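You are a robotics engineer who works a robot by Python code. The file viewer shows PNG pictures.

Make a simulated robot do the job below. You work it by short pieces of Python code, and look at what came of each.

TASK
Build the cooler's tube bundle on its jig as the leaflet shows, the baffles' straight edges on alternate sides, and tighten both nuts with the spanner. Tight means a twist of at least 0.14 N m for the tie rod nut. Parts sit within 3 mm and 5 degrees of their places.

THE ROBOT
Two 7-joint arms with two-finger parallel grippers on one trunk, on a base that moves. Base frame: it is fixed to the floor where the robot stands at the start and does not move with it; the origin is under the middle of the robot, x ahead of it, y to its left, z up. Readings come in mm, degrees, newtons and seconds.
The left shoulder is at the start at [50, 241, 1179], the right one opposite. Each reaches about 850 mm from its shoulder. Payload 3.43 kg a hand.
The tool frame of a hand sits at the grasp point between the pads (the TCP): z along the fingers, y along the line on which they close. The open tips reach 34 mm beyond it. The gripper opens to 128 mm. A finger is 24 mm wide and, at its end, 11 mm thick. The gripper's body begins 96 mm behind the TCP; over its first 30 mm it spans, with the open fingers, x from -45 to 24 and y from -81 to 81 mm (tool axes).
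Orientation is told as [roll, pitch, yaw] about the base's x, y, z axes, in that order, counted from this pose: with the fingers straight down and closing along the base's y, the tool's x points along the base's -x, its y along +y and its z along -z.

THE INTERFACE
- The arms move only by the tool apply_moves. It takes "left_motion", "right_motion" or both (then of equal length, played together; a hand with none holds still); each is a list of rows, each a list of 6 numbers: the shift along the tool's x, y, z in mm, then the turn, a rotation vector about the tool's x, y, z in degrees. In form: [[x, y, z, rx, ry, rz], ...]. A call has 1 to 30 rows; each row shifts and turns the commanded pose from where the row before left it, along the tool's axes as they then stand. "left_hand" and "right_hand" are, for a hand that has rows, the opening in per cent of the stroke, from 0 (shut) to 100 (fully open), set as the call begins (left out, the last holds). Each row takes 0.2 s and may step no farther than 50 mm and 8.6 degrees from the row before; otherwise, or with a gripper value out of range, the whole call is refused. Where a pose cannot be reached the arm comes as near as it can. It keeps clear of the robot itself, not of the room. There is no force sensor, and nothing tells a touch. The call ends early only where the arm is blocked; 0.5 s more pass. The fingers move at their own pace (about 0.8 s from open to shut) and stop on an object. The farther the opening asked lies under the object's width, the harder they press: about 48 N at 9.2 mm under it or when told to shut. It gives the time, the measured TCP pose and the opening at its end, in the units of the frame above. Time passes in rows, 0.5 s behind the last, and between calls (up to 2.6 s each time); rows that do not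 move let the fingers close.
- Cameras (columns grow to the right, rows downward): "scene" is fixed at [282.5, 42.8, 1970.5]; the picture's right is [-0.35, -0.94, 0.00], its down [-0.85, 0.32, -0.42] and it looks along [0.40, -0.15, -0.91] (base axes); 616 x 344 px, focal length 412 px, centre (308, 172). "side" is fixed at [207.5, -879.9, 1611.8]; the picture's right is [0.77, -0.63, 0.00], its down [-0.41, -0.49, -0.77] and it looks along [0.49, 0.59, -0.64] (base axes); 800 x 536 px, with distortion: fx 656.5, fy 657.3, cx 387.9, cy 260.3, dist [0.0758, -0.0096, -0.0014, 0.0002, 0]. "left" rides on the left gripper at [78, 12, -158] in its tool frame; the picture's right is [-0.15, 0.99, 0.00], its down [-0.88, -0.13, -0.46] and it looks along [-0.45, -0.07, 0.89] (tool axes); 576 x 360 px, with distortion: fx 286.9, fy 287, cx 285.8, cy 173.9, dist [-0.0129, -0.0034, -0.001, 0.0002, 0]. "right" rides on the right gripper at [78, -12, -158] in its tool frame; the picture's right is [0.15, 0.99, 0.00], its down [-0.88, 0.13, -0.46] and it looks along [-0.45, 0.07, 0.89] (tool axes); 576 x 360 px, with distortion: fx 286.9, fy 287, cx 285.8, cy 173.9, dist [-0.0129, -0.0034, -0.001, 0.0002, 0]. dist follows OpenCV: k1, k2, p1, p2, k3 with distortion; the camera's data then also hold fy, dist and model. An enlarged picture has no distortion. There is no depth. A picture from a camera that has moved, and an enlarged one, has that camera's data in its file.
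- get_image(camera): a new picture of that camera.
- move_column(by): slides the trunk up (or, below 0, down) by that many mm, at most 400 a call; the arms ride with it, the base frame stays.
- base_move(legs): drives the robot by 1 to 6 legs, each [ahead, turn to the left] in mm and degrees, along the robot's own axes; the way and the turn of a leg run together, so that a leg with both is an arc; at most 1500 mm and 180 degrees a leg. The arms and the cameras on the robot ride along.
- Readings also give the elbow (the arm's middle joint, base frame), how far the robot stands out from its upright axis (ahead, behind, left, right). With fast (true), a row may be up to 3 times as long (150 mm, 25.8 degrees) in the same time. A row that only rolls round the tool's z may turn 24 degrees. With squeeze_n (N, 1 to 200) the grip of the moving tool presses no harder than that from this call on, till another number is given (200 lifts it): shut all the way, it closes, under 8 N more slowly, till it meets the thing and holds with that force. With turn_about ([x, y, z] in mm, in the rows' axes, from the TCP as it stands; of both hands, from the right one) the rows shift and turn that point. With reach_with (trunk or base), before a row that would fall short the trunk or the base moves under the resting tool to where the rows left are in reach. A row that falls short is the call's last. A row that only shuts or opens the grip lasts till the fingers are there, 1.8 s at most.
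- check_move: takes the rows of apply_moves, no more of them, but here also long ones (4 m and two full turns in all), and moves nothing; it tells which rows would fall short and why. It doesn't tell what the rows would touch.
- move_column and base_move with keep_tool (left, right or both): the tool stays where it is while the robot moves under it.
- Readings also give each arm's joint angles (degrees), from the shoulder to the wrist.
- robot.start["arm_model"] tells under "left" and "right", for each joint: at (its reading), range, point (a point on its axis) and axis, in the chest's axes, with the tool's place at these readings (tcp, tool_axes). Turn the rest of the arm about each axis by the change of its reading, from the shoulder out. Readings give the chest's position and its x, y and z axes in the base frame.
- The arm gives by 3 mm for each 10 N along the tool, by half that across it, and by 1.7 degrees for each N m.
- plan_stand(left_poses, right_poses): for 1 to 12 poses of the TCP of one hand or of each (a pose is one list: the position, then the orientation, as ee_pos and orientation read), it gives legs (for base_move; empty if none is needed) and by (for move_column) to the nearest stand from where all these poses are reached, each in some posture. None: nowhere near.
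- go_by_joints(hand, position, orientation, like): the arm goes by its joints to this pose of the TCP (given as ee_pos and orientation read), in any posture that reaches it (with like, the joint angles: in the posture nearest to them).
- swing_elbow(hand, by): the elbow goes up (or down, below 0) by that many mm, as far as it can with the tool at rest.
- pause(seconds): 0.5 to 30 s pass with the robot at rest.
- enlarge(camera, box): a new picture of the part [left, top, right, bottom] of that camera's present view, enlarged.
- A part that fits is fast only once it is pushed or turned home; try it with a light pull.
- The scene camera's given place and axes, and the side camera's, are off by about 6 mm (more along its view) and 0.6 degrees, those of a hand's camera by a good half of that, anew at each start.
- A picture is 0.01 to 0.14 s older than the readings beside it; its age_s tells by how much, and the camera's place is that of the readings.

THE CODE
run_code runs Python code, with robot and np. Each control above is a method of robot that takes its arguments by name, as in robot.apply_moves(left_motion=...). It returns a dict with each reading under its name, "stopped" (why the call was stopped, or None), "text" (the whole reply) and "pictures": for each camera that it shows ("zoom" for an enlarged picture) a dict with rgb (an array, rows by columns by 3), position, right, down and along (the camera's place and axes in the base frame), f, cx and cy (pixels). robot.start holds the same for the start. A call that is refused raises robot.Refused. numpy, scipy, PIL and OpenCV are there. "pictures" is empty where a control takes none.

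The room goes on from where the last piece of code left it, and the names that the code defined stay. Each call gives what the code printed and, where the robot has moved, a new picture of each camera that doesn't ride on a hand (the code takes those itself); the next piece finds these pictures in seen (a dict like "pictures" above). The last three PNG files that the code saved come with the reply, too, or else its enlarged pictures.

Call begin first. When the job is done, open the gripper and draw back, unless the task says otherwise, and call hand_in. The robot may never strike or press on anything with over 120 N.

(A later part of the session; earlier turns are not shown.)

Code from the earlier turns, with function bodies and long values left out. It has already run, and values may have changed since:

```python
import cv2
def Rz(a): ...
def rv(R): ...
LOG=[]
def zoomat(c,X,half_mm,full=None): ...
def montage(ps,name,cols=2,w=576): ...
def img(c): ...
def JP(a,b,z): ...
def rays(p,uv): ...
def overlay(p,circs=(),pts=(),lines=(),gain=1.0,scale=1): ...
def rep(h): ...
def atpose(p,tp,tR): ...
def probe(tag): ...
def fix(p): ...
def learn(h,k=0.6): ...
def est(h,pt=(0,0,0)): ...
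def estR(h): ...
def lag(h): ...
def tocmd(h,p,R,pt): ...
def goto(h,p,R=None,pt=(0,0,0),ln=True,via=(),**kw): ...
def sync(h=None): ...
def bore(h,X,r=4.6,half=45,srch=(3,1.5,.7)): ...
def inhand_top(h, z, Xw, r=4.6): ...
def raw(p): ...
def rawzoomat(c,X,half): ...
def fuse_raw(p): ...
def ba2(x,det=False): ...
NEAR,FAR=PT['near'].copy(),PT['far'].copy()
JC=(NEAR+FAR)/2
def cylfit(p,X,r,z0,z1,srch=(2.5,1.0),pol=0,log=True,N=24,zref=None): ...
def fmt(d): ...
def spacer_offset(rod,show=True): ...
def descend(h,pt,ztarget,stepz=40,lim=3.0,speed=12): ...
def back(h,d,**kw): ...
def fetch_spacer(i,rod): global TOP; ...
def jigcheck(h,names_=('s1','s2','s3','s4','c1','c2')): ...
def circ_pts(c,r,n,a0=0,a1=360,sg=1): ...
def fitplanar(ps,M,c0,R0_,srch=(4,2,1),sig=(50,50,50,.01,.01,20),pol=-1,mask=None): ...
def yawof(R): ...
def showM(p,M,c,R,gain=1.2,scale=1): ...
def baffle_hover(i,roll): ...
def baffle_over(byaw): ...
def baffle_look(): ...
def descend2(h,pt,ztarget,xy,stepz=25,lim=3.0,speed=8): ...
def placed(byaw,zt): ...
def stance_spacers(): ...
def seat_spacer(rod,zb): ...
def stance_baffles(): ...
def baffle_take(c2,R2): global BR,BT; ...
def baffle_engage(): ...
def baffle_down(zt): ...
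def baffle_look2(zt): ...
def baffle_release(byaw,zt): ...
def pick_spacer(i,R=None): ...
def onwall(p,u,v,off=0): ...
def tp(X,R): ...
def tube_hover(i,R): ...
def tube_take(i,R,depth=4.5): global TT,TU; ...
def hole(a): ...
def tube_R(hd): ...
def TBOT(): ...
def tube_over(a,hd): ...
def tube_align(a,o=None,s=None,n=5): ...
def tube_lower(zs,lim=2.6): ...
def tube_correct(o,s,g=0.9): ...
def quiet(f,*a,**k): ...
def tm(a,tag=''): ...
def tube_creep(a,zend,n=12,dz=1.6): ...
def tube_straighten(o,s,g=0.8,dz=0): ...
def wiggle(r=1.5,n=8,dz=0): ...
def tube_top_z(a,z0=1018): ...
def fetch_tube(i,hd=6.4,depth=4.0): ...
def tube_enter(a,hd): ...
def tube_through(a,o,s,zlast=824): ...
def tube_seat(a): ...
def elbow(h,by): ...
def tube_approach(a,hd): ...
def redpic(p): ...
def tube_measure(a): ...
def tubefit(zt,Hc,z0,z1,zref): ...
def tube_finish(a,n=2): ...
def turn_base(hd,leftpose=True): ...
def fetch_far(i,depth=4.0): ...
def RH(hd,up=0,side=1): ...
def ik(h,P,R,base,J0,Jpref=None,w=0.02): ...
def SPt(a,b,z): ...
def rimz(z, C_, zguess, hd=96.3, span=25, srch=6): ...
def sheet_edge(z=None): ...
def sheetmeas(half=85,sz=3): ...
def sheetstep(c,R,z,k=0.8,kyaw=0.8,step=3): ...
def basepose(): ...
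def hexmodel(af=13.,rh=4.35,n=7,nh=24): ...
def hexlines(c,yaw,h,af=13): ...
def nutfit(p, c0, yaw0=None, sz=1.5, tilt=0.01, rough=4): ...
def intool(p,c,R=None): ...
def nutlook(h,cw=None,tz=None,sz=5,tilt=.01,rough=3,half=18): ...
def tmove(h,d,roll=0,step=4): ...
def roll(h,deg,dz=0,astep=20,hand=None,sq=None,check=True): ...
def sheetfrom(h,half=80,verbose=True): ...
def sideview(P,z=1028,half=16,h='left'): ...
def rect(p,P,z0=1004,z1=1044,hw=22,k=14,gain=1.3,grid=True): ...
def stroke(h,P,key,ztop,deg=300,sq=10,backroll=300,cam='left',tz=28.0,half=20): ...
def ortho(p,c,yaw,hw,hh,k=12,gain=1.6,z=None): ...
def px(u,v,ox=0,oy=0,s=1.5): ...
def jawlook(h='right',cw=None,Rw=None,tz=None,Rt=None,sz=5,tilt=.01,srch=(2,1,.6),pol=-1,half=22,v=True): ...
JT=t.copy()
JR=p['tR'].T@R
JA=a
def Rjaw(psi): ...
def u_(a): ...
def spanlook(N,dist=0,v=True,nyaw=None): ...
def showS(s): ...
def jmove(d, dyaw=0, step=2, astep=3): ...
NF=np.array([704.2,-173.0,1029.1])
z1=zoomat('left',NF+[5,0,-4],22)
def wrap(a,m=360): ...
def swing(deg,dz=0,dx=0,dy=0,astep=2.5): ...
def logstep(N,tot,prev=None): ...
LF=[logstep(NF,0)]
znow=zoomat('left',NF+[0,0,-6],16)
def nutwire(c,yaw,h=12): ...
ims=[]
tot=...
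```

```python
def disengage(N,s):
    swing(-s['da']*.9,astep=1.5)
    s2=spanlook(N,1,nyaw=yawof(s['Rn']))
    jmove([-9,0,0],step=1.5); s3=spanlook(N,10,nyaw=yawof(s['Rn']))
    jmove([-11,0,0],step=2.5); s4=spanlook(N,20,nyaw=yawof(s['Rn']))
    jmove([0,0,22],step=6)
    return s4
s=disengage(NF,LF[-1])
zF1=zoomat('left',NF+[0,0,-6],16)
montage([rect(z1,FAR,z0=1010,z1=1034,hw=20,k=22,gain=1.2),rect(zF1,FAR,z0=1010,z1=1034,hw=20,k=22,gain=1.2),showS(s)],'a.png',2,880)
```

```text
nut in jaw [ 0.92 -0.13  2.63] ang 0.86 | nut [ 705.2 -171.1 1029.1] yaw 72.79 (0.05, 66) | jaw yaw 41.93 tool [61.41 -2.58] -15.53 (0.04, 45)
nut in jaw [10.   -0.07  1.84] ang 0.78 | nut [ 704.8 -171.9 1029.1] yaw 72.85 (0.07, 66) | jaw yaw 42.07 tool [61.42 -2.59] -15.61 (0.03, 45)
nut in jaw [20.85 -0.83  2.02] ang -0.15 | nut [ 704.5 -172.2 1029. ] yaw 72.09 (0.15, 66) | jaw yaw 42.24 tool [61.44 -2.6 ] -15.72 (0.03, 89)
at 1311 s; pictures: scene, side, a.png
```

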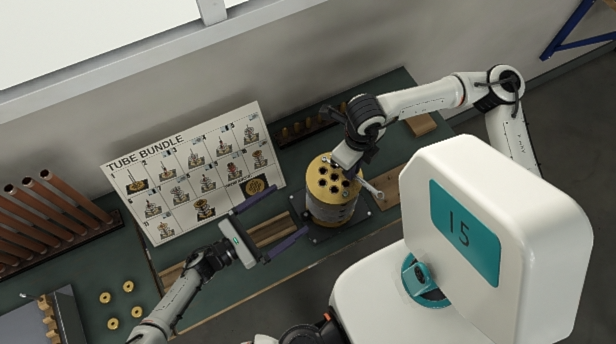

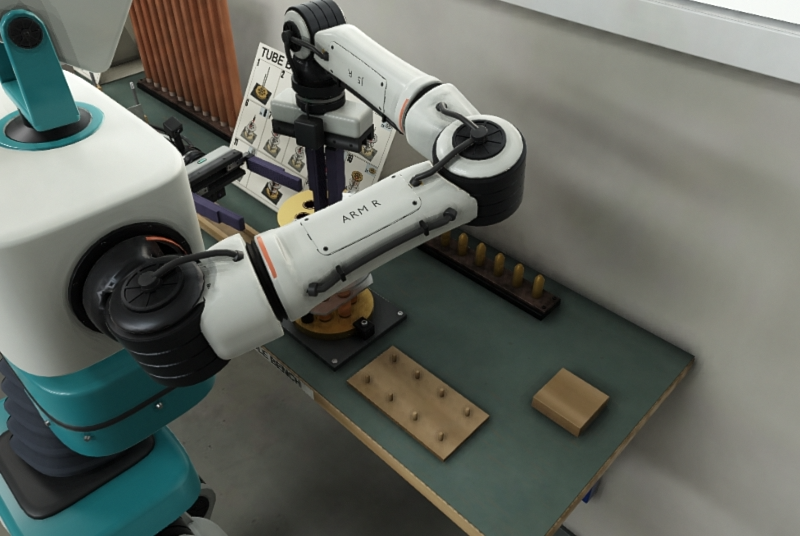

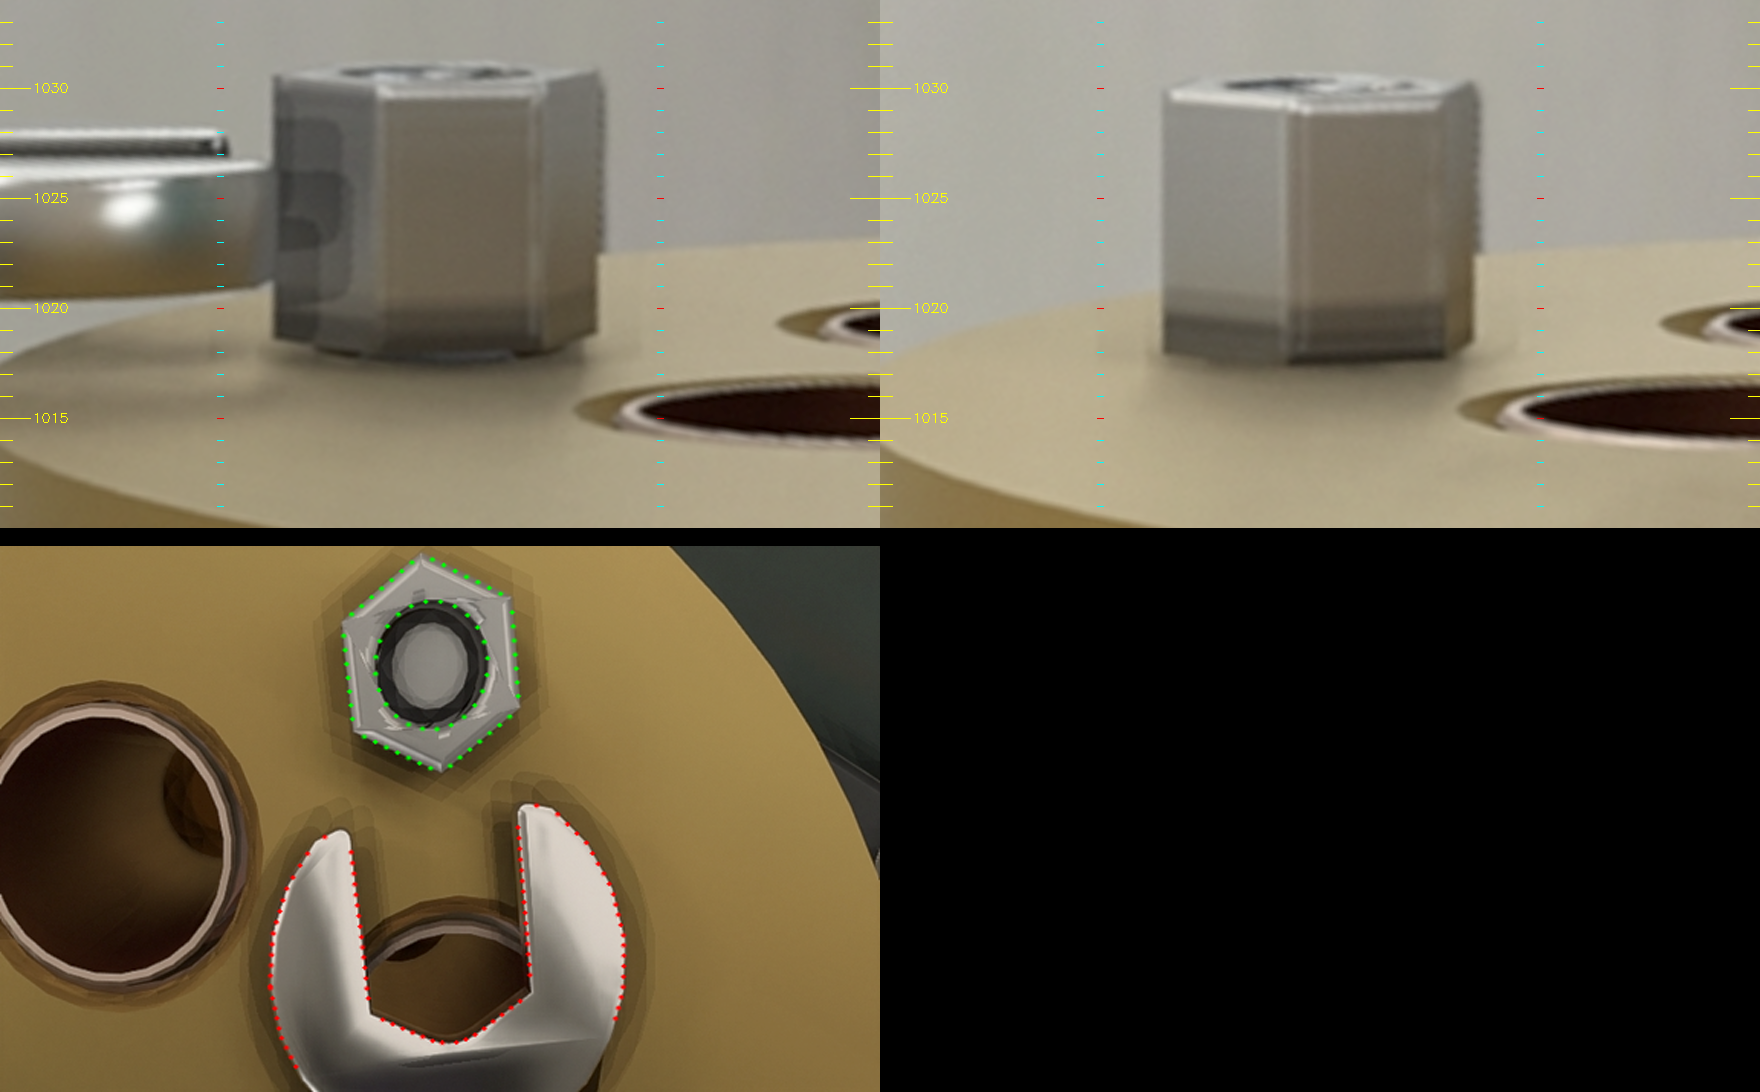

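```python
def engage(N,psi,hz=1.6):
    global JT,JR,JA
    cur=yawof(estR('right')@JR); dd=psi-cur
    # arc round the nut, high enough to clear both nuts
    n=max(1,int(abs(dd)/15)); via=[(N-24*u_(cur+dd*i/n)+[0,0,22],Rjaw(cur+dd*i/n)) for i in range(1,n+1)]
    goto('right',via[-1][0],via[-1][1],pt=JT,via=via[:-1],step=20,astep=7.6)
    goto('right',N-22*u_(psi)+[0,0,3],Rjaw(psi),pt=JT,step=5)
    s=spanlook(N,22)
    jmove([s['d'][0]-20,s['d'][1]*.7,s['d'][2]-hz],s['da']*.8)
    s=spanlook(N,20)
    jmove([s['d'][0]-17,s['d'][1]*.6,(s['d'][2]-hz)*.6],s['da']*.6)
    s=spanlook(N,17)
    if abs(s['d'][1])>1.2 or abs(s['da'])>1.5 or not -1.5<s['d'][2]<3.6: print('not lined up'); return s,False
    for tgt in (13.5,9,4.5,1.0):
        jmove([s['d'][0]-tgt,s['d'][1]*.6,(s['d'][2]-hz)*.3],0,step=1.5)
        s=spanlook(N,tgt,nyaw=yawof(s['Rn']))
        if s['d'][0]-tgt>2.2: print('halt'); return s,False
    return s,True
JT=s['t'].copy(); JT[2]=27.9; JA=s['a']; JR=s['p']['tR'].T@s['R']; print(JT,JA)
NF=np.array([704.6,-172.3,1029.0])
s,ok=engage(NF,162.4); rep('right')
montage([showS(s),rect(zoomat('left',NF+[0,0,-4],22),FAR,hw=30,z0=1008,z1=1042,k=12)],'a.png',2,750)
```

```text
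[61.44 -2.6  27.9 ] -15.717335089916432
nut in jaw [22.84  0.42 -2.07] ang 0.34 | nut [ 703.8 -172.4 1029. ] yaw 12.7 (0.09, 62) | jaw yaw 162.36 tool [61.49 -2.55] -15.82 (0.06, 67)
nut in jaw [19.27 -0.6   1.01] ang -0.28 | nut [ 704.7 -172.1 1029. ] yaw 12.58 (0.07, 63) | jaw yaw 162.86 tool [61.49 -2.56] -15.8 (0.06, 68)
nut in jaw [16.52  0.5   0.37] ang -0.37 | nut [ 703.8 -172.2 1029.1] yaw 12.5 (0.12, 64) | jaw yaw 162.87 tool [61.48 -2.56] -15.89 (0.06, 60)
nut in jaw [14.34 -0.14  1.05] ang -0.22 | nut [ 704.9 -172.5 1029.1] yaw 12.32 (0.12, 66) | jaw yaw 162.54 tool [61.47 -2.58] -15.64 (0.04, 66)
nut in jaw [ 8.05 -0.17  1.88] ang 0.29 | nut [ 704.3 -172.3 1029.1] yaw 12.53 (0.09, 64) | jaw yaw 162.24 tool [61.47 -2.56] -15.5 (0.06, 35)
nut in jaw [4.36 0.07 1.61] ang -0.04 | nut [ 704.1 -171.4 1029.1] yaw 12.51 (0.08, 66) | jaw yaw 162.55 tool [61.49 -2.6 ] -15.47 (0.1, 37)
nut in jaw [1.86 0.1  2.06] ang -0.27 | nut [ 704.2 -172.5 1029.1] yaw 12.38 (0.09, 66) | jaw yaw 162.66 tool [61.47 -2.61] -15.58 (0.08, 36)
right at [ 759.3 -204.4 1055.7] [  0.2  -0.2 -32.8] err [ 1.53  0.25 -1.16] [ 0.02 -0.14  0.41] open 13.2 J [97, 14, -84, 77, -85, 99, -79] elb [632, -471, 1242]
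at 1330 s; pictures: scene, side, a.png
```

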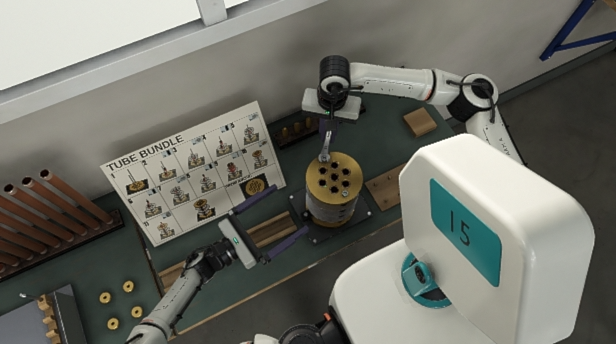

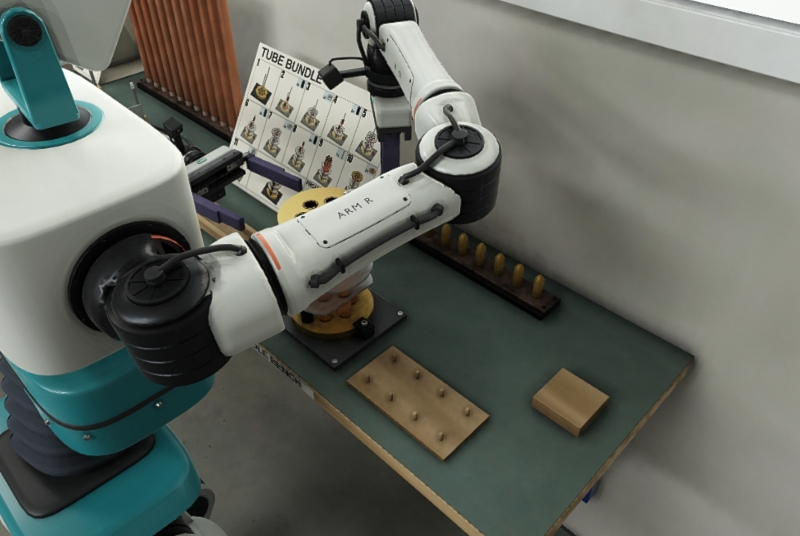

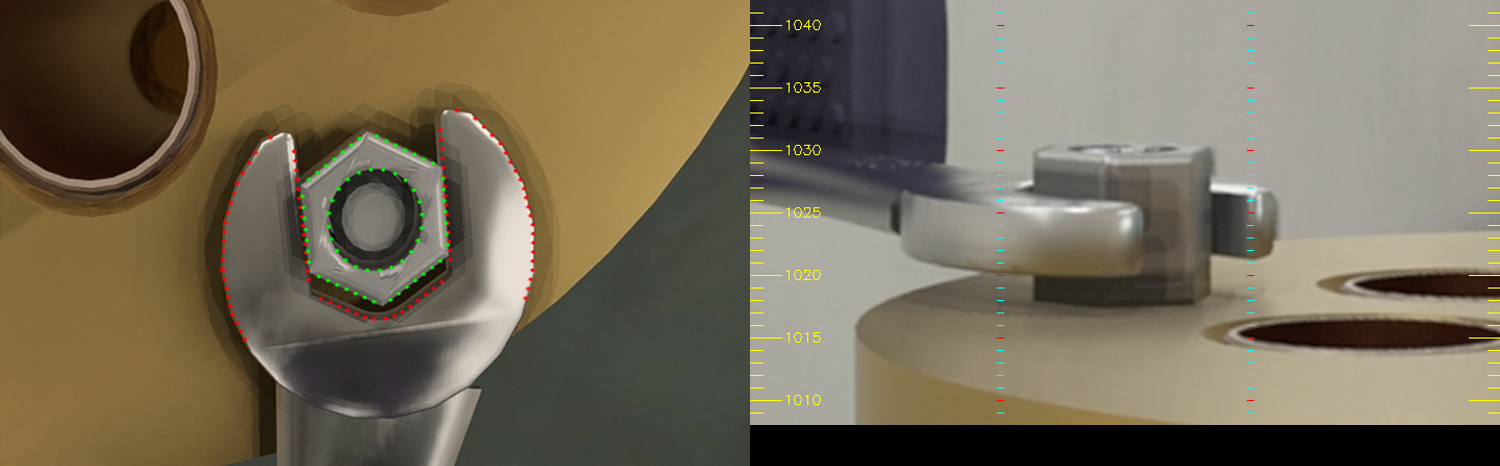

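```python
LG=[logstep(NF,0)]; tot=0
def tighten(N,L,n,dg=3,lim=.6):
    t0=L[-1]['tot']
    for i in range(n):
        dx=np.clip((L[-1]['d'][0]-1.1)*.6,-.5,1.2); dz=np.clip((L[-1]['d'][2]-1.7)*.25,-.4,.4)
        swing(dg,dx=dx,dz=dz,astep=1.5); t0+=dg
        L.append(logstep(N,t0,L[-1]))
        if L[-1]['dth']-L[0]['dth']>lim or L[-1]['t'][1]<L[0]['t'][1]-.5: print('resist'); break
tighten(NF,LG,16)
montage([showS(LG[-1]),rect(zoomat('left',NF+[0,0,-4],22),FAR,hw=30,z0=1008,z1=1042,k=12)],'a.png',2,750)
```

```text
0.0 lagyaw  0.38 lag(tool) [ 0.1  0.3 -0. ] jawtool y -2.61 x 61.47 a -15.56 | nut-in-jaw [1.85 0.1  2.06] da -0.24 nutyaw 12.40 nut [ 704.2 -172.5]
   3.0 lagyaw -0.06 lag(tool) [-0.1 -0.2  0.1] jawtool y -2.60 x 61.47 a -15.45 | nut-in-jaw [ 1.25 -0.07  1.51] da 2.06 nutyaw 11.14 nut [ 704.3 -172.5]
   6.0 lagyaw  0.27 lag(tool) [ 0.8  0.7 -0.4] jawtool y -2.63 x 61.45 a -15.58 | nut-in-jaw [ 0.93 -0.03  1.42] da 3.37 nutyaw 9.91 nut [ 704.3 -171.7]
   9.0 lagyaw  0.31 lag(tool) [ 1.1 -0.   0.4] jawtool y -2.63 x 61.46 a -15.62 | nut-in-jaw [ 1.36 -0.01  2.11] da 2.68 nutyaw 6.31 nut [ 703.3 -171.8]
  12.0 lagyaw  0.27 lag(tool) [-0.3  0.2 -0.2] jawtool y -2.62 x 61.45 a -15.63 | nut-in-jaw [1.03 0.01 1.84] da 3.06 nutyaw 3.66 nut [ 704.7 -172.9]
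  15.0 lagyaw  0.04 lag(tool) [ 0.3  0.4 -0.4] jawtool y -2.62 x 61.46 a -15.67 | nut-in-jaw [ 0.77 -0.04  1.52] da 3.22 nutyaw 0.63 nut [ 705.  -172.2]
  18.0 lagyaw  0.09 lag(tool) [ 0.8  0.1 -0.2] jawtool y -2.62 x 61.46 a -15.70 | nut-in-jaw [ 0.79 -0.05  1.88] da 3.31 nutyaw 57.80 nut [ 704.6 -172.1]
  21.0 lagyaw  0.17 lag(tool) [ 0.6 -0.6 -0.2] jawtool y -2.62 x 61.45 a -15.76 | nut-in-jaw [ 0.83 -0.07  1.67] da 3.38 nutyaw 55.01 nut [ 704.3 -172.7]
  24.0 lagyaw  0.29 lag(tool) [0.4 0.2 0. ] jawtool y -2.62 x 61.45 a -15.76 | nut-in-jaw [ 0.85 -0.04  1.72] da 3.29 nutyaw 52.04 nut [ 704.9 -172.6]
  27.0 lagyaw  0.32 lag(tool) [ 1.2  0.4 -0.3] jawtool y -2.62 x 61.45 a -15.79 | nut-in-jaw [ 0.82 -0.03  1.75] da 3.27 nutyaw 49.08 nut [ 704.9 -172.1]
  30.0 lagyaw -0.02 lag(tool) [ 1.  -0.1 -0.2] jawtool y -2.62 x 61.44 a -15.86 | nut-in-jaw [ 0.87 -0.01  2.06] da 3.20 nutyaw 45.74 nut [ 705.  -172.4]
  33.0 lagyaw -0.05 lag(tool) [ 1.6 -1.1 -0.6] jawtool y -2.62 x 61.44 a -15.90 | nut-in-jaw [ 0.83 -0.06  1.49] da 3.23 nutyaw 42.78 nut [ 704.1 -172.3]
  36.0 lagyaw -0.00 lag(tool) [ 1.3 -0.5 -0. ] jawtool y -2.61 x 61.43 a -15.82 | nut-in-jaw [ 0.94 -0.01  1.95] da 3.26 nutyaw 39.78 nut [ 704.8 -172.3]
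  39.0 lagyaw  0.28 lag(tool) [ 0.7 -0.2 -1. ] jawtool y -2.61 x 61.43 a -15.77 | nut-in-jaw [ 0.93 -0.06  0.89] da 3.35 nutyaw 37.11 nut [ 705.  -172.9]
  42.0 lagyaw -0.01 lag(tool) [ 0.2  0.1 -1.1] jawtool y -2.61 x 61.42 a -15.72 | nut-in-jaw [ 1.24 -0.06  0.85] da 3.08 nutyaw 33.49 nut [ 705.5 -173. ]
  45.0 lagyaw  0.18 lag(tool) [-0.2 -0.1 -0.9] jawtool y -2.59 x 61.42 a -15.69 | nut-in-jaw [ 3.27 -0.02  1.18] da 3.45 nutyaw 31.02 nut [ 704.5 -171.6]
  48.0 lagyaw  0.16 lag(tool) [-1.4 -0.1 -1.2] jawtool y -2.60 x 61.43 a -15.63 | nut-in-jaw [ 2.69 -0.04  1.27] da 3.55 nutyaw 28.04 nut [ 704.5 -172.2]
at 1343 s; pictures: scene, side, a.png
```

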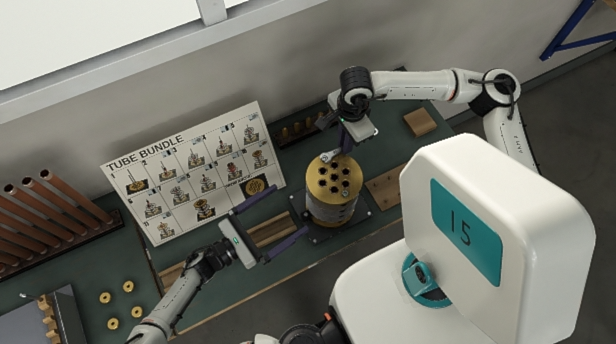

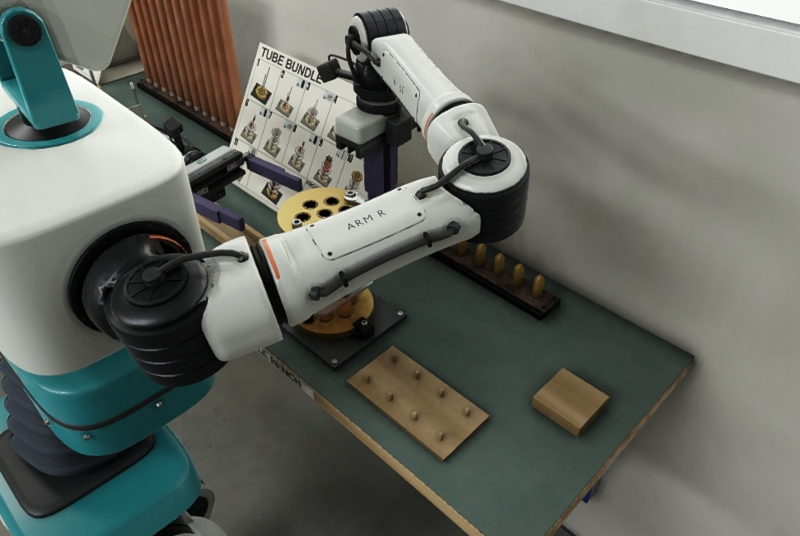

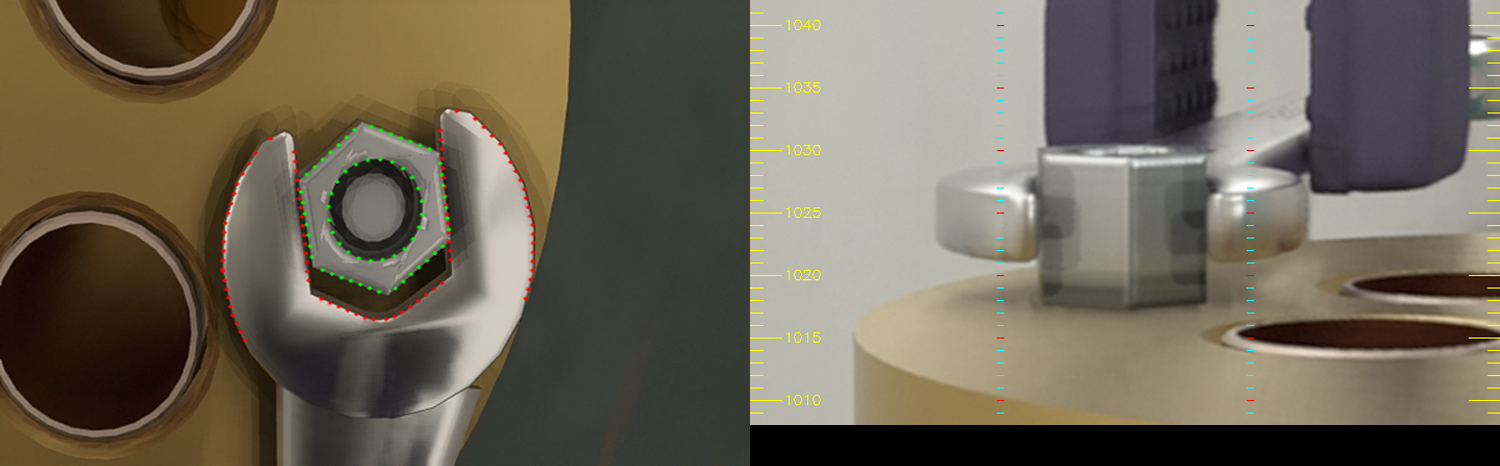

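```python
zF2=zoomat('left',NF+[0,0,-6],16)
tighten(NF,LG,18,dg=4)
print(yawof(estR('right')))
zF3=zoomat('left',NF+[0,0,-6],16)
montage([rect(z_,FAR,z0=1010,z1=1034,hw=20,k=22,gain=1.2) for z_ in (zF1,zF2,zF3)]+[showS(LG[-1])],'a.png',2,880)
```

```text
52.0 lagyaw -0.19 lag(tool) [-1.6 -0.2 -1.2] jawtool y -2.59 x 61.43 a -15.57 | nut-in-jaw [ 2.29 -0.    1.66] da 3.47 nutyaw 23.54 nut [ 704.5 -172. ]
  56.0 lagyaw -0.33 lag(tool) [-1.2  0.1 -1.5] jawtool y -2.59 x 61.44 a -15.61 | nut-in-jaw [ 1.27 -0.04  1.24] da 3.38 nutyaw 19.36 nut [ 705.  -171.8]
  60.0 lagyaw -0.03 lag(tool) [-0.7 -0.3 -0.9] jawtool y -2.59 x 61.42 a -15.49 | nut-in-jaw [1.19 0.02 2.22] da 3.29 nutyaw 15.45 nut [ 704.  -171.4]
  64.0 lagyaw -0.35 lag(tool) [-0.4  0.9 -0.8] jawtool y -2.58 x 61.42 a -15.38 | nut-in-jaw [ 0.82 -0.02  1.88] da 3.59 nutyaw 11.32 nut [ 705.7 -171.5]
  68.0 lagyaw -0.09 lag(tool) [-0.7 -0.6 -1.2] jawtool y -2.56 x 61.41 a -15.52 | nut-in-jaw [ 0.79 -0.06  1.55] da 3.49 nutyaw 7.61 nut [ 704.  -171.8]
  72.0 lagyaw -0.13 lag(tool) [-1.1  0.2 -1. ] jawtool y -2.53 x 61.42 a -15.53 | nut-in-jaw [ 0.8  -0.07  1.48] da 3.45 nutyaw 3.56 nut [ 704.7 -172.4]
  76.0 lagyaw  0.14 lag(tool) [-0.1 -0.2 -0. ] jawtool y -2.51 x 61.41 a -15.47 | nut-in-jaw [ 0.86 -0.01  2.7 ] da 3.43 nutyaw 59.74 nut [ 704.2 -171.5]
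  80.0 lagyaw -0.03 lag(tool) [0.3 1.  0.5] jawtool y -2.51 x 61.42 a -15.47 | nut-in-jaw [ 0.88 -0.01  2.56] da 3.41 nutyaw 55.55 nut [ 705.7 -171.6]
  84.0 lagyaw -0.25 lag(tool) [-0.6 -0.2  0.3] jawtool y -2.50 x 61.42 a -15.46 | nut-in-jaw [ 0.86 -0.02  2.47] da 3.63 nutyaw 51.53 nut [ 704.4 -172.4]
  88.0 lagyaw  0.12 lag(tool) [0.  0.5 0.3] jawtool y -2.49 x 61.40 a -15.44 | nut-in-jaw [ 0.88 -0.01  2.55] da 3.49 nutyaw 47.75 nut [ 704.7 -172.2]
  92.0 lagyaw  0.10 lag(tool) [-0.2  0.5  0.8] jawtool y -2.47 x 61.41 a -15.49 | nut-in-jaw [ 0.87 -0.02  2.29] da 3.43 nutyaw 43.72 nut [ 704.7 -172.4]
  96.0 lagyaw  0.18 lag(tool) [ 0.1  0.  -0.2] jawtool y -2.47 x 61.41 a -15.44 | nut-in-jaw [ 0.81 -0.02  1.74] da 3.32 nutyaw 39.64 nut [ 704.1 -172.2]
 100.0 lagyaw  0.16 lag(tool) [ 0.3 -0.3  0.9] jawtool y -2.47 x 61.41 a -15.41 | nut-in-jaw [ 0.88 -0.01  2.2 ] da 3.52 nutyaw 35.78 nut [ 704.2 -171.8]
 104.0 lagyaw  0.15 lag(tool) [ 1.  -0.5  0.5] jawtool y -2.46 x 61.40 a -15.39 | nut-in-jaw [ 0.87 -0.01  1.95] da 3.57 nutyaw 31.80 nut [ 704.4 -171.4]
 108.0 lagyaw  0.47 lag(tool) [1.2 0.8 1. ] jawtool y -2.47 x 61.41 a -15.39 | nut-in-jaw [0.88 0.   2.2 ] da 3.44 nutyaw 27.99 nut [ 705.2 -172.1]
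 112.0 lagyaw  0.48 lag(tool) [0.9 0.1 0.8] jawtool y -2.48 x 61.42 a -15.42 | nut-in-jaw [0.87 0.   1.82] da 3.73 nutyaw 24.33 nut [ 704.5 -171.8]
 116.0 lagyaw  0.45 lag(tool) [ 1.3 -0.1  1.6] jawtool y -2.48 x 61.42 a -15.45 | nut-in-jaw [0.95 0.03 2.51] da 3.71 nutyaw 20.31 nut [ 704.8 -171.6]
 120.0 lagyaw  0.63 lag(tool) [1.4 0.2 1.3] jawtool y -2.49 x 61.43 a -15.49 | nut-in-jaw [0.92 0.01 1.99] da 3.64 nutyaw 16.45 nut [ 704.9 -171.8]
26.698296091400636
at 1360 s; pictures: scene, side, a.png
```

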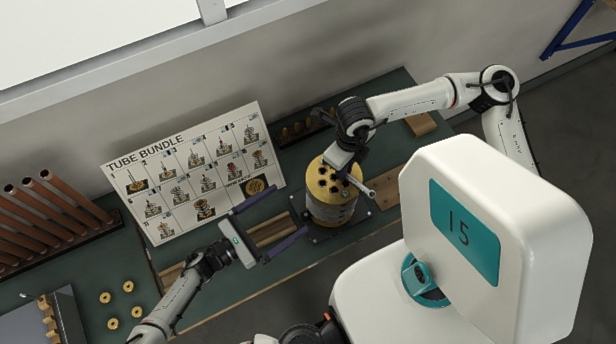

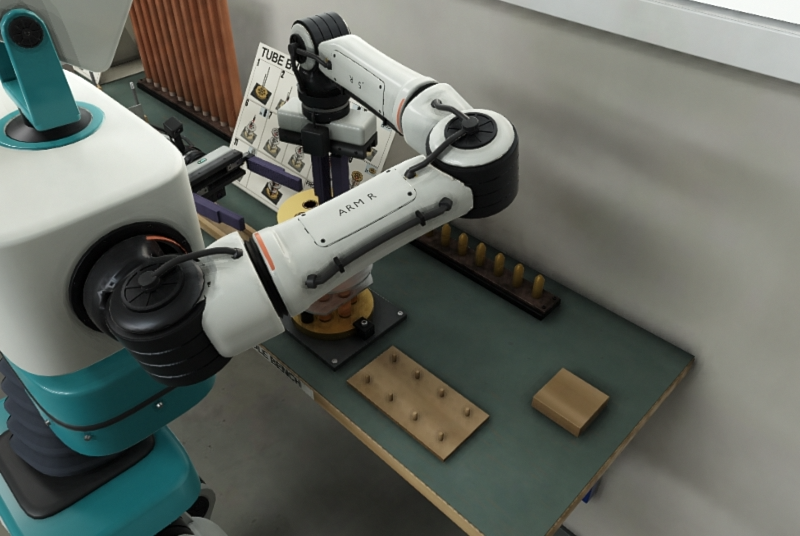

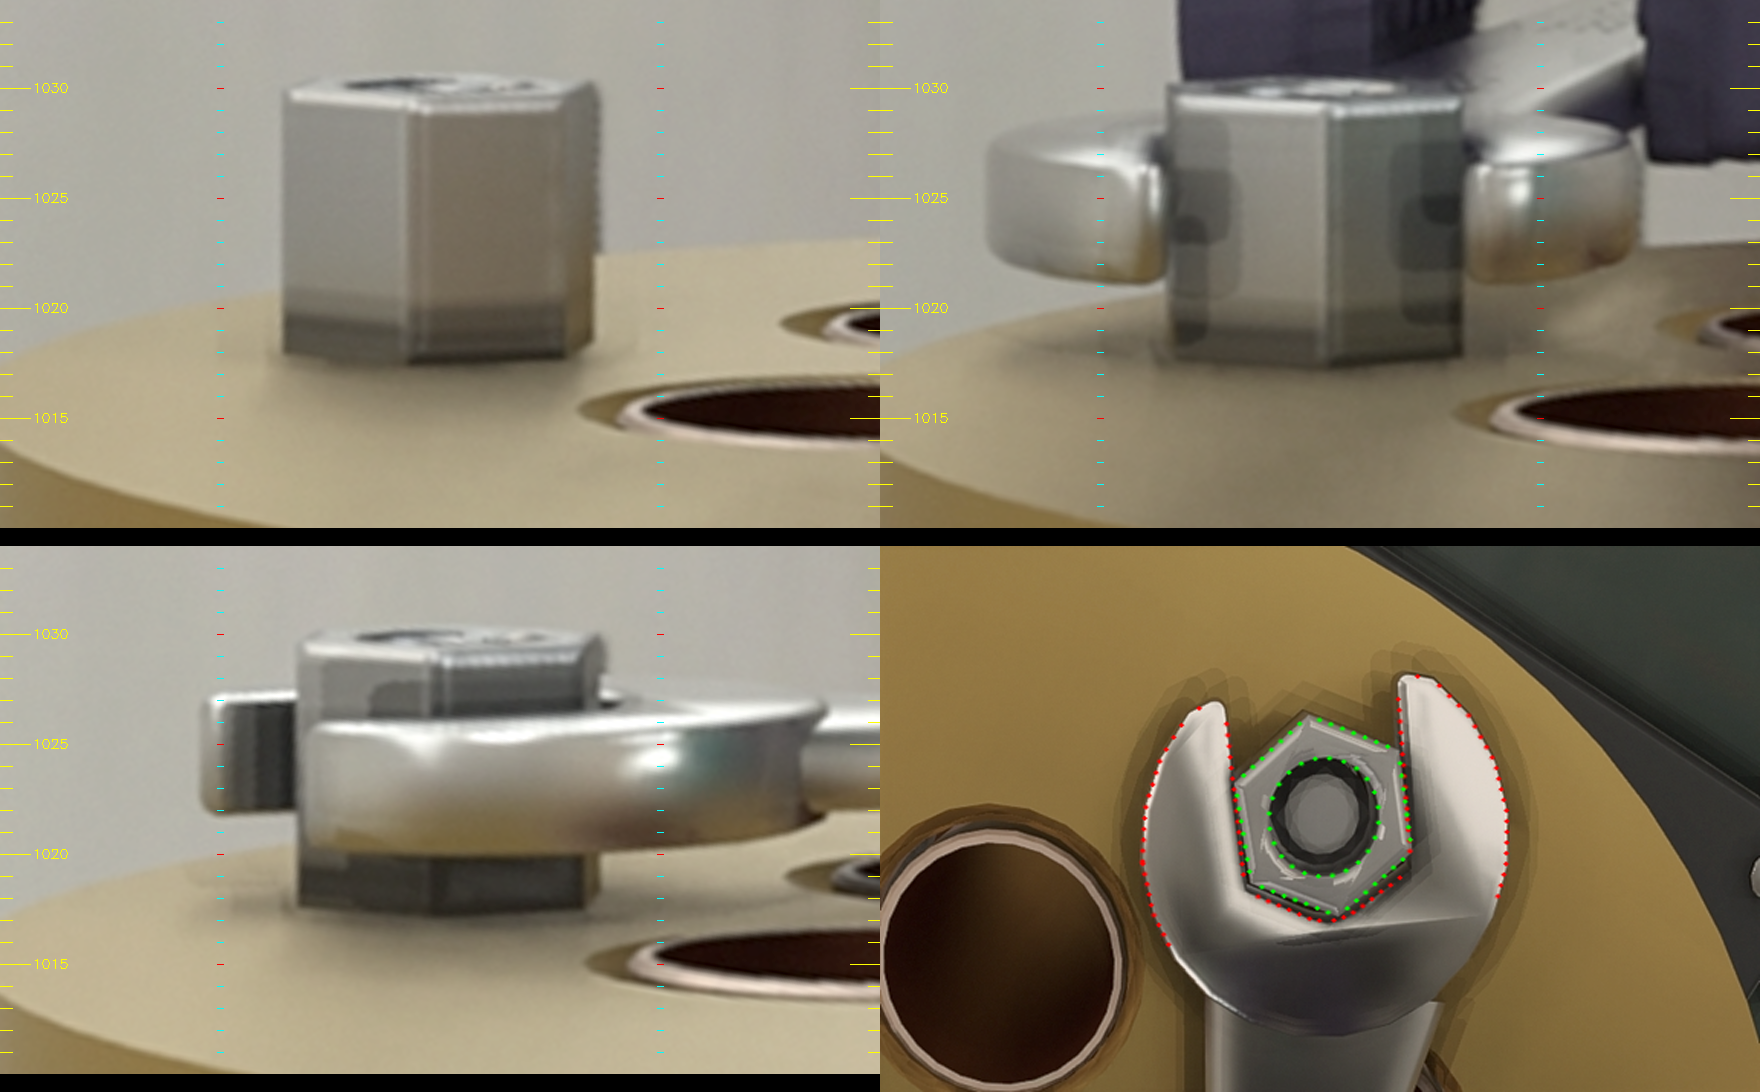

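```python
rows_=[l for l in LOG if l[0]=='right'][-140:]
tab=[]
for l in rows_:
    _,cp,cR,mp,mR,J=l
    if abs(cp[2]-1056)<4:
        jc=cp+cR@JT
        if np.linalg.norm(jc[:2]-NF[:2])<5:
            e=cR.T@(mp-cp); th=rv(mR@cR.T); tab.append((yawof(cR)%360,e[0],e[1],e[2],th[2]))
tab=np.array(tab); np.set_printoptions(linewidth=200,suppress=True,precision=2)
br=np.where(np.diff(tab[:,0])>30)[0]; segs=np.split(tab,br+1)
for sg in segs:
    print('sweep')
    for lo in range(200,19,-20):
        m=(sg[:,0]<=lo)&(sg[:,0]>lo-20)
        if m.sum(): a_=sg[m].mean(0); print('  phi',lo,m.sum(),a_[1:].round(2),'T~',round(a_[4]/1.7+a_[2]/.15*.061,2))
zW=zoomat('left',[NF[0]-15,NF[1],1000],35)
def shift(a,b,box):
    A=a.astype(np.float32).mean(2); B=b.astype(np.float32).mean(2); x0,y0,x1,y1=box
    r=cv2.matchTemplate(B,A[y0:y1,x0:x1],cv2.TM_CCOEFF_NORMED); _,mx,_,(x,y)=cv2.minMaxLoc(r); return x-x0,y-y0,round(mx,2)
ra=[rect(z_,FAR,z0=990,z1=1036,hw=40,k=20,gain=1.2,grid=False) for z_ in (z1,zF1,zF3)]
montage(ra,'a.png',1,1100)
```

```text
sweep
  phi 200 3 [-0.75 -0.37  1.78  0.07] T~ -0.11
  phi 180 2 [-1.01 -0.35  0.26 -0.23] T~ -0.28
  phi 160 3 [-0.89  1.79  0.88  0.  ] T~ 0.73
  phi 140 4 [-1.38  1.69  0.34  0.19] T~ 0.8
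  phi 120 5 [-1.97  1.07  0.55  0.07] T~ 0.48
  phi 100 5 [-1.28  2.    1.19  0.09] T~ 0.87
  phi 80 5 [-0.65  2.27  1.35  0.09] T~ 0.98
  phi 60 5 [-0.28  2.6   0.97  0.09] T~ 1.11
  phi 40 6 [1.13 1.84 0.8  0.09] T~ 0.8
sweep
  phi 160 4 [-0.08  1.89  1.54  0.18] T~ 0.88
  phi 140 6 [0.17 1.37 1.48 0.13] T~ 0.63
  phi 120 7 [0.92 1.35 0.96 0.01] T~ 0.55
  phi 100 5 [-0.62  1.65  0.88 -0.23] T~ 0.53
  phi 80 5 [ 0.44  1.03  1.31 -0.13] T~ 0.34
  phi 60 5 [1.15 0.9  2.32 0.05] T~ 0.39
  phi 40 4 [2.68 0.65 3.22 0.43] T~ 0.52
at 1360 s; pictures: a.png
```

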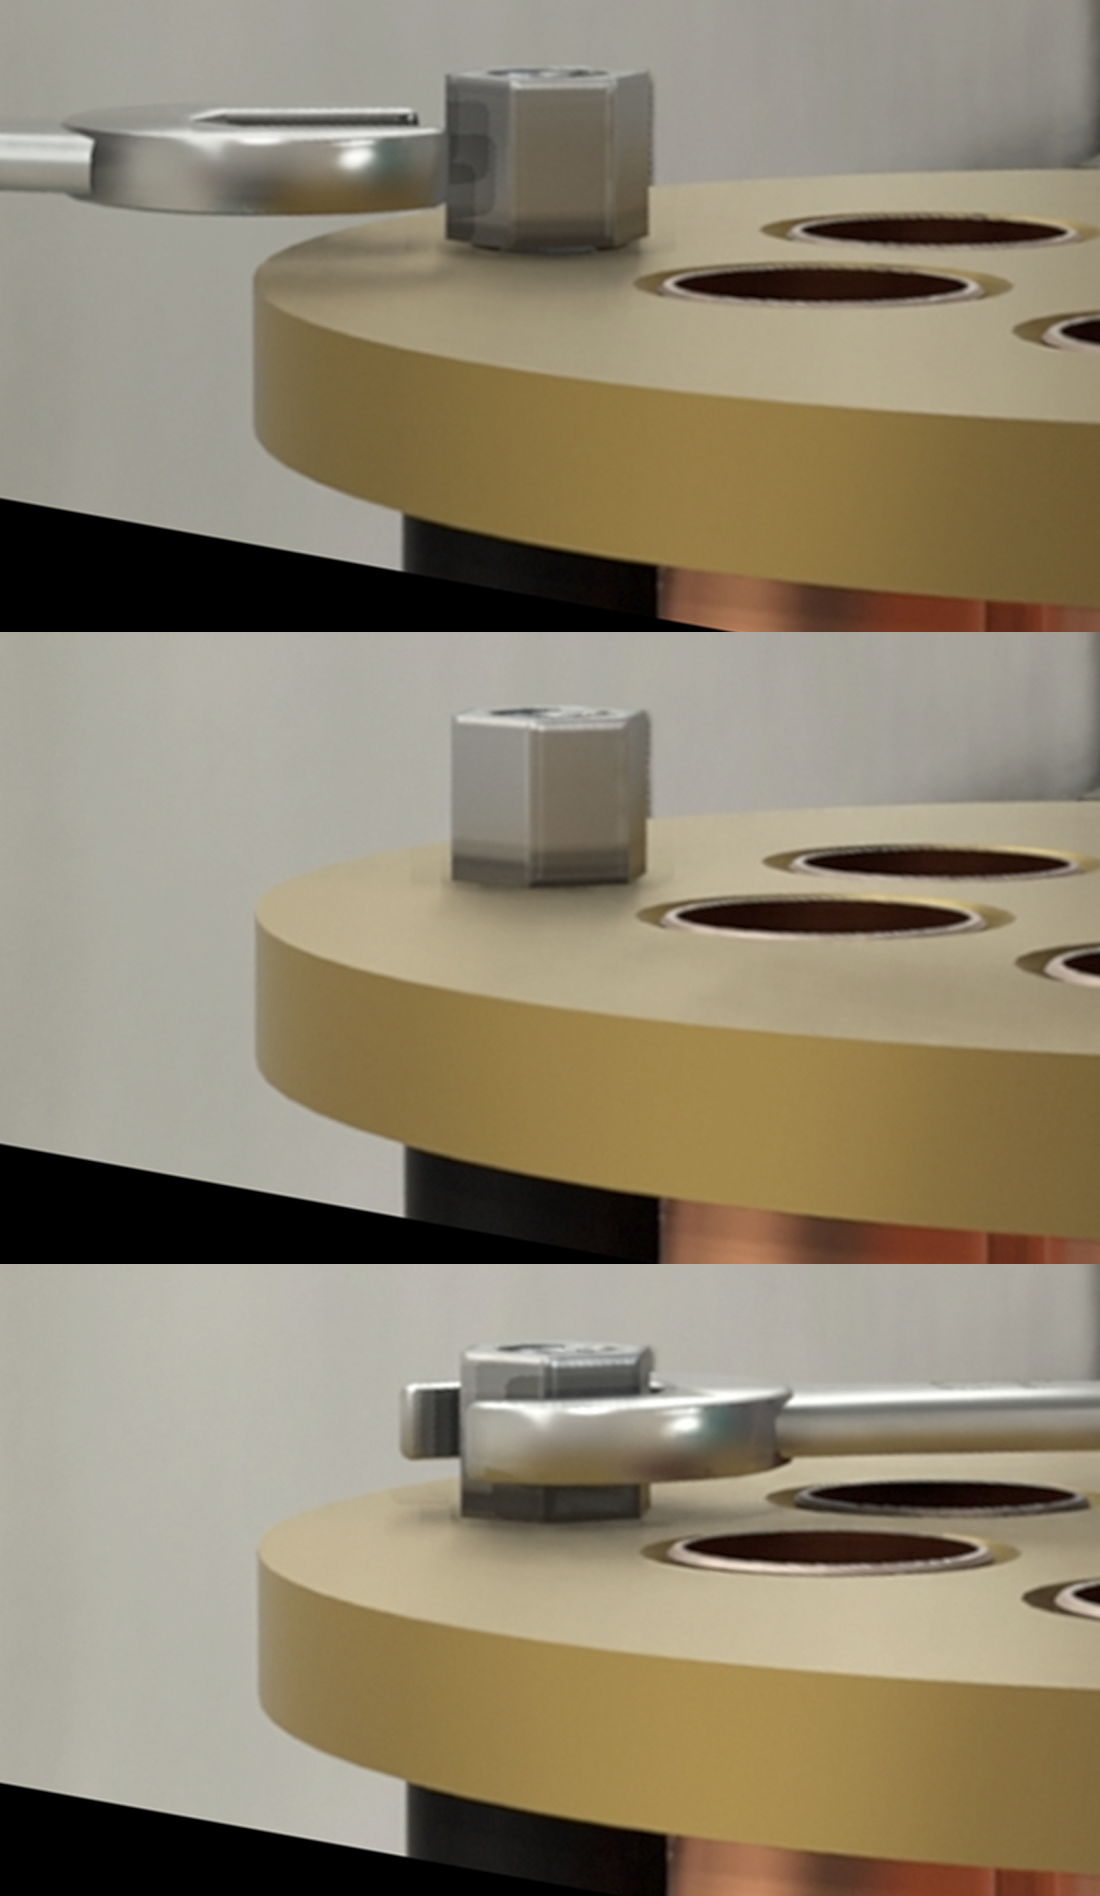

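```python
s=disengage(NF,LG[-1]); FYAW=yawof(s['Rn'])%60; print('far nut yaw',FYAW)
zF4=zoomat('left',NF+[0,0,-6],16); zN0=zoomat('left',[NEAR[0],NEAR[1],1023],16)
JT=s['t'].copy(); JT[2]=27.9; JA=s['a']; JR=s['p']['tR'].T@s['R']
NN=np.array([597.5,-184.0,1029.2])
goto('right',NN-24*u_(143.2)+[0,0,25],Rjaw(143.2),pt=JT,via=[(est('right',JT)+[0,0,8],estR('right')),(JP(0,-30,1057),Rjaw(95))],step=20)
s,ok=engage(NN,143.2); rep('right')
montage([showS(s),rect(zoomat('left',NN+[0,0,-4],22),NEAR,hw=30,z0=1008,z1=1042,k=12),rect(zF4,FAR,z0=1010,z1=1034,hw=20,k=22),rect(zN0,NEAR,z0=1010,z1=1034,hw=20,k=22)],'a.png',2,880)
```

```text
nut in jaw [ 1.97 -0.1   0.25] ang 1.27 | nut [ 704.3 -171.8 1029. ] yaw 76.62 (0.05, 65) | jaw yaw 45.36 tool [61.43 -2.49] -15.49 (0.03, 45)
nut in jaw [ 9.77 -0.01  0.53] ang 1.18 | nut [ 704.3 -172.2 1029. ] yaw 76.77 (0.09, 66) | jaw yaw 45.59 tool [61.44 -2.47] -15.45 (0.05, 45)
nut in jaw [21.33 -0.23  0.84] ang -0.29 | nut [ 704.2 -171.9 1028.9] yaw 75.55 (0.13, 64) | jaw yaw 45.84 tool [61.45 -2.5 ] -15.55 (0.03, 89)
far nut yaw 15.550583327038098
nut in jaw [21.15  2.15 -1.95] ang 0.45 | nut [ 597.2 -184.2 1029.3] yaw 53.52 (0.08, 66) | jaw yaw 143.06 tool [61.47 -2.51] -15.54 (0.03, 74)
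nut in jaw [20.4  -0.18  1.81] ang -0.03 | nut [ 596.3 -186.1 1029.3] yaw 53.42 (0.08, 66) | jaw yaw 143.46 tool [61.47 -2.52] -15.52 (0.06, 78)
nut in jaw [17.56 -0.01  2.14] ang 0.09 | nut [ 597.3 -184.1 1029.3] yaw 53.52 (0.06, 66) | jaw yaw 143.43 tool [61.46 -2.52] -15.5 (0.06, 76)
nut in jaw [12.92  0.34  1.06] ang 2.04 | nut [ 596.3 -184.2 1029.3] yaw 55.54 (0.08, 66) | jaw yaw 143.51 tool [61.45 -2.52] -15.55 (0.07, 78)
nut in jaw [9.51 0.11 1.13] ang 2.23 | nut [ 596.8 -184.7 1029.3] yaw 55.73 (0.15, 66) | jaw yaw 143.5 tool [61.48 -2.54] -15.61 (0.07, 41)
nut in jaw [ 4.16 -0.01  1.12] ang 2.25 | nut [ 597.  -184.3 1029.3] yaw 55.79 (0.12, 66) | jaw yaw 143.54 tool [61.47 -2.54] -15.67 (0.07, 39)
nut in jaw [1.6  0.   2.08] ang 2.12 | nut [ 597.4 -184.4 1029.3] yaw 55.72 (0.1, 66) | jaw yaw 143.6 tool [61.46 -2.53] -15.74 (0.08, 40)
right at [ 638.5 -231.7 1055.6] [ -0.2  -0.2 -52.1] err [ 2.17  1.2  -1.46] [-0.18 -0.19  0.21] open 13.2 J [99, 24, -83, 108, -79, 98, -38] elb [621, -528, 1248]
at 1381 s; pictures: scene, side, a.png
```

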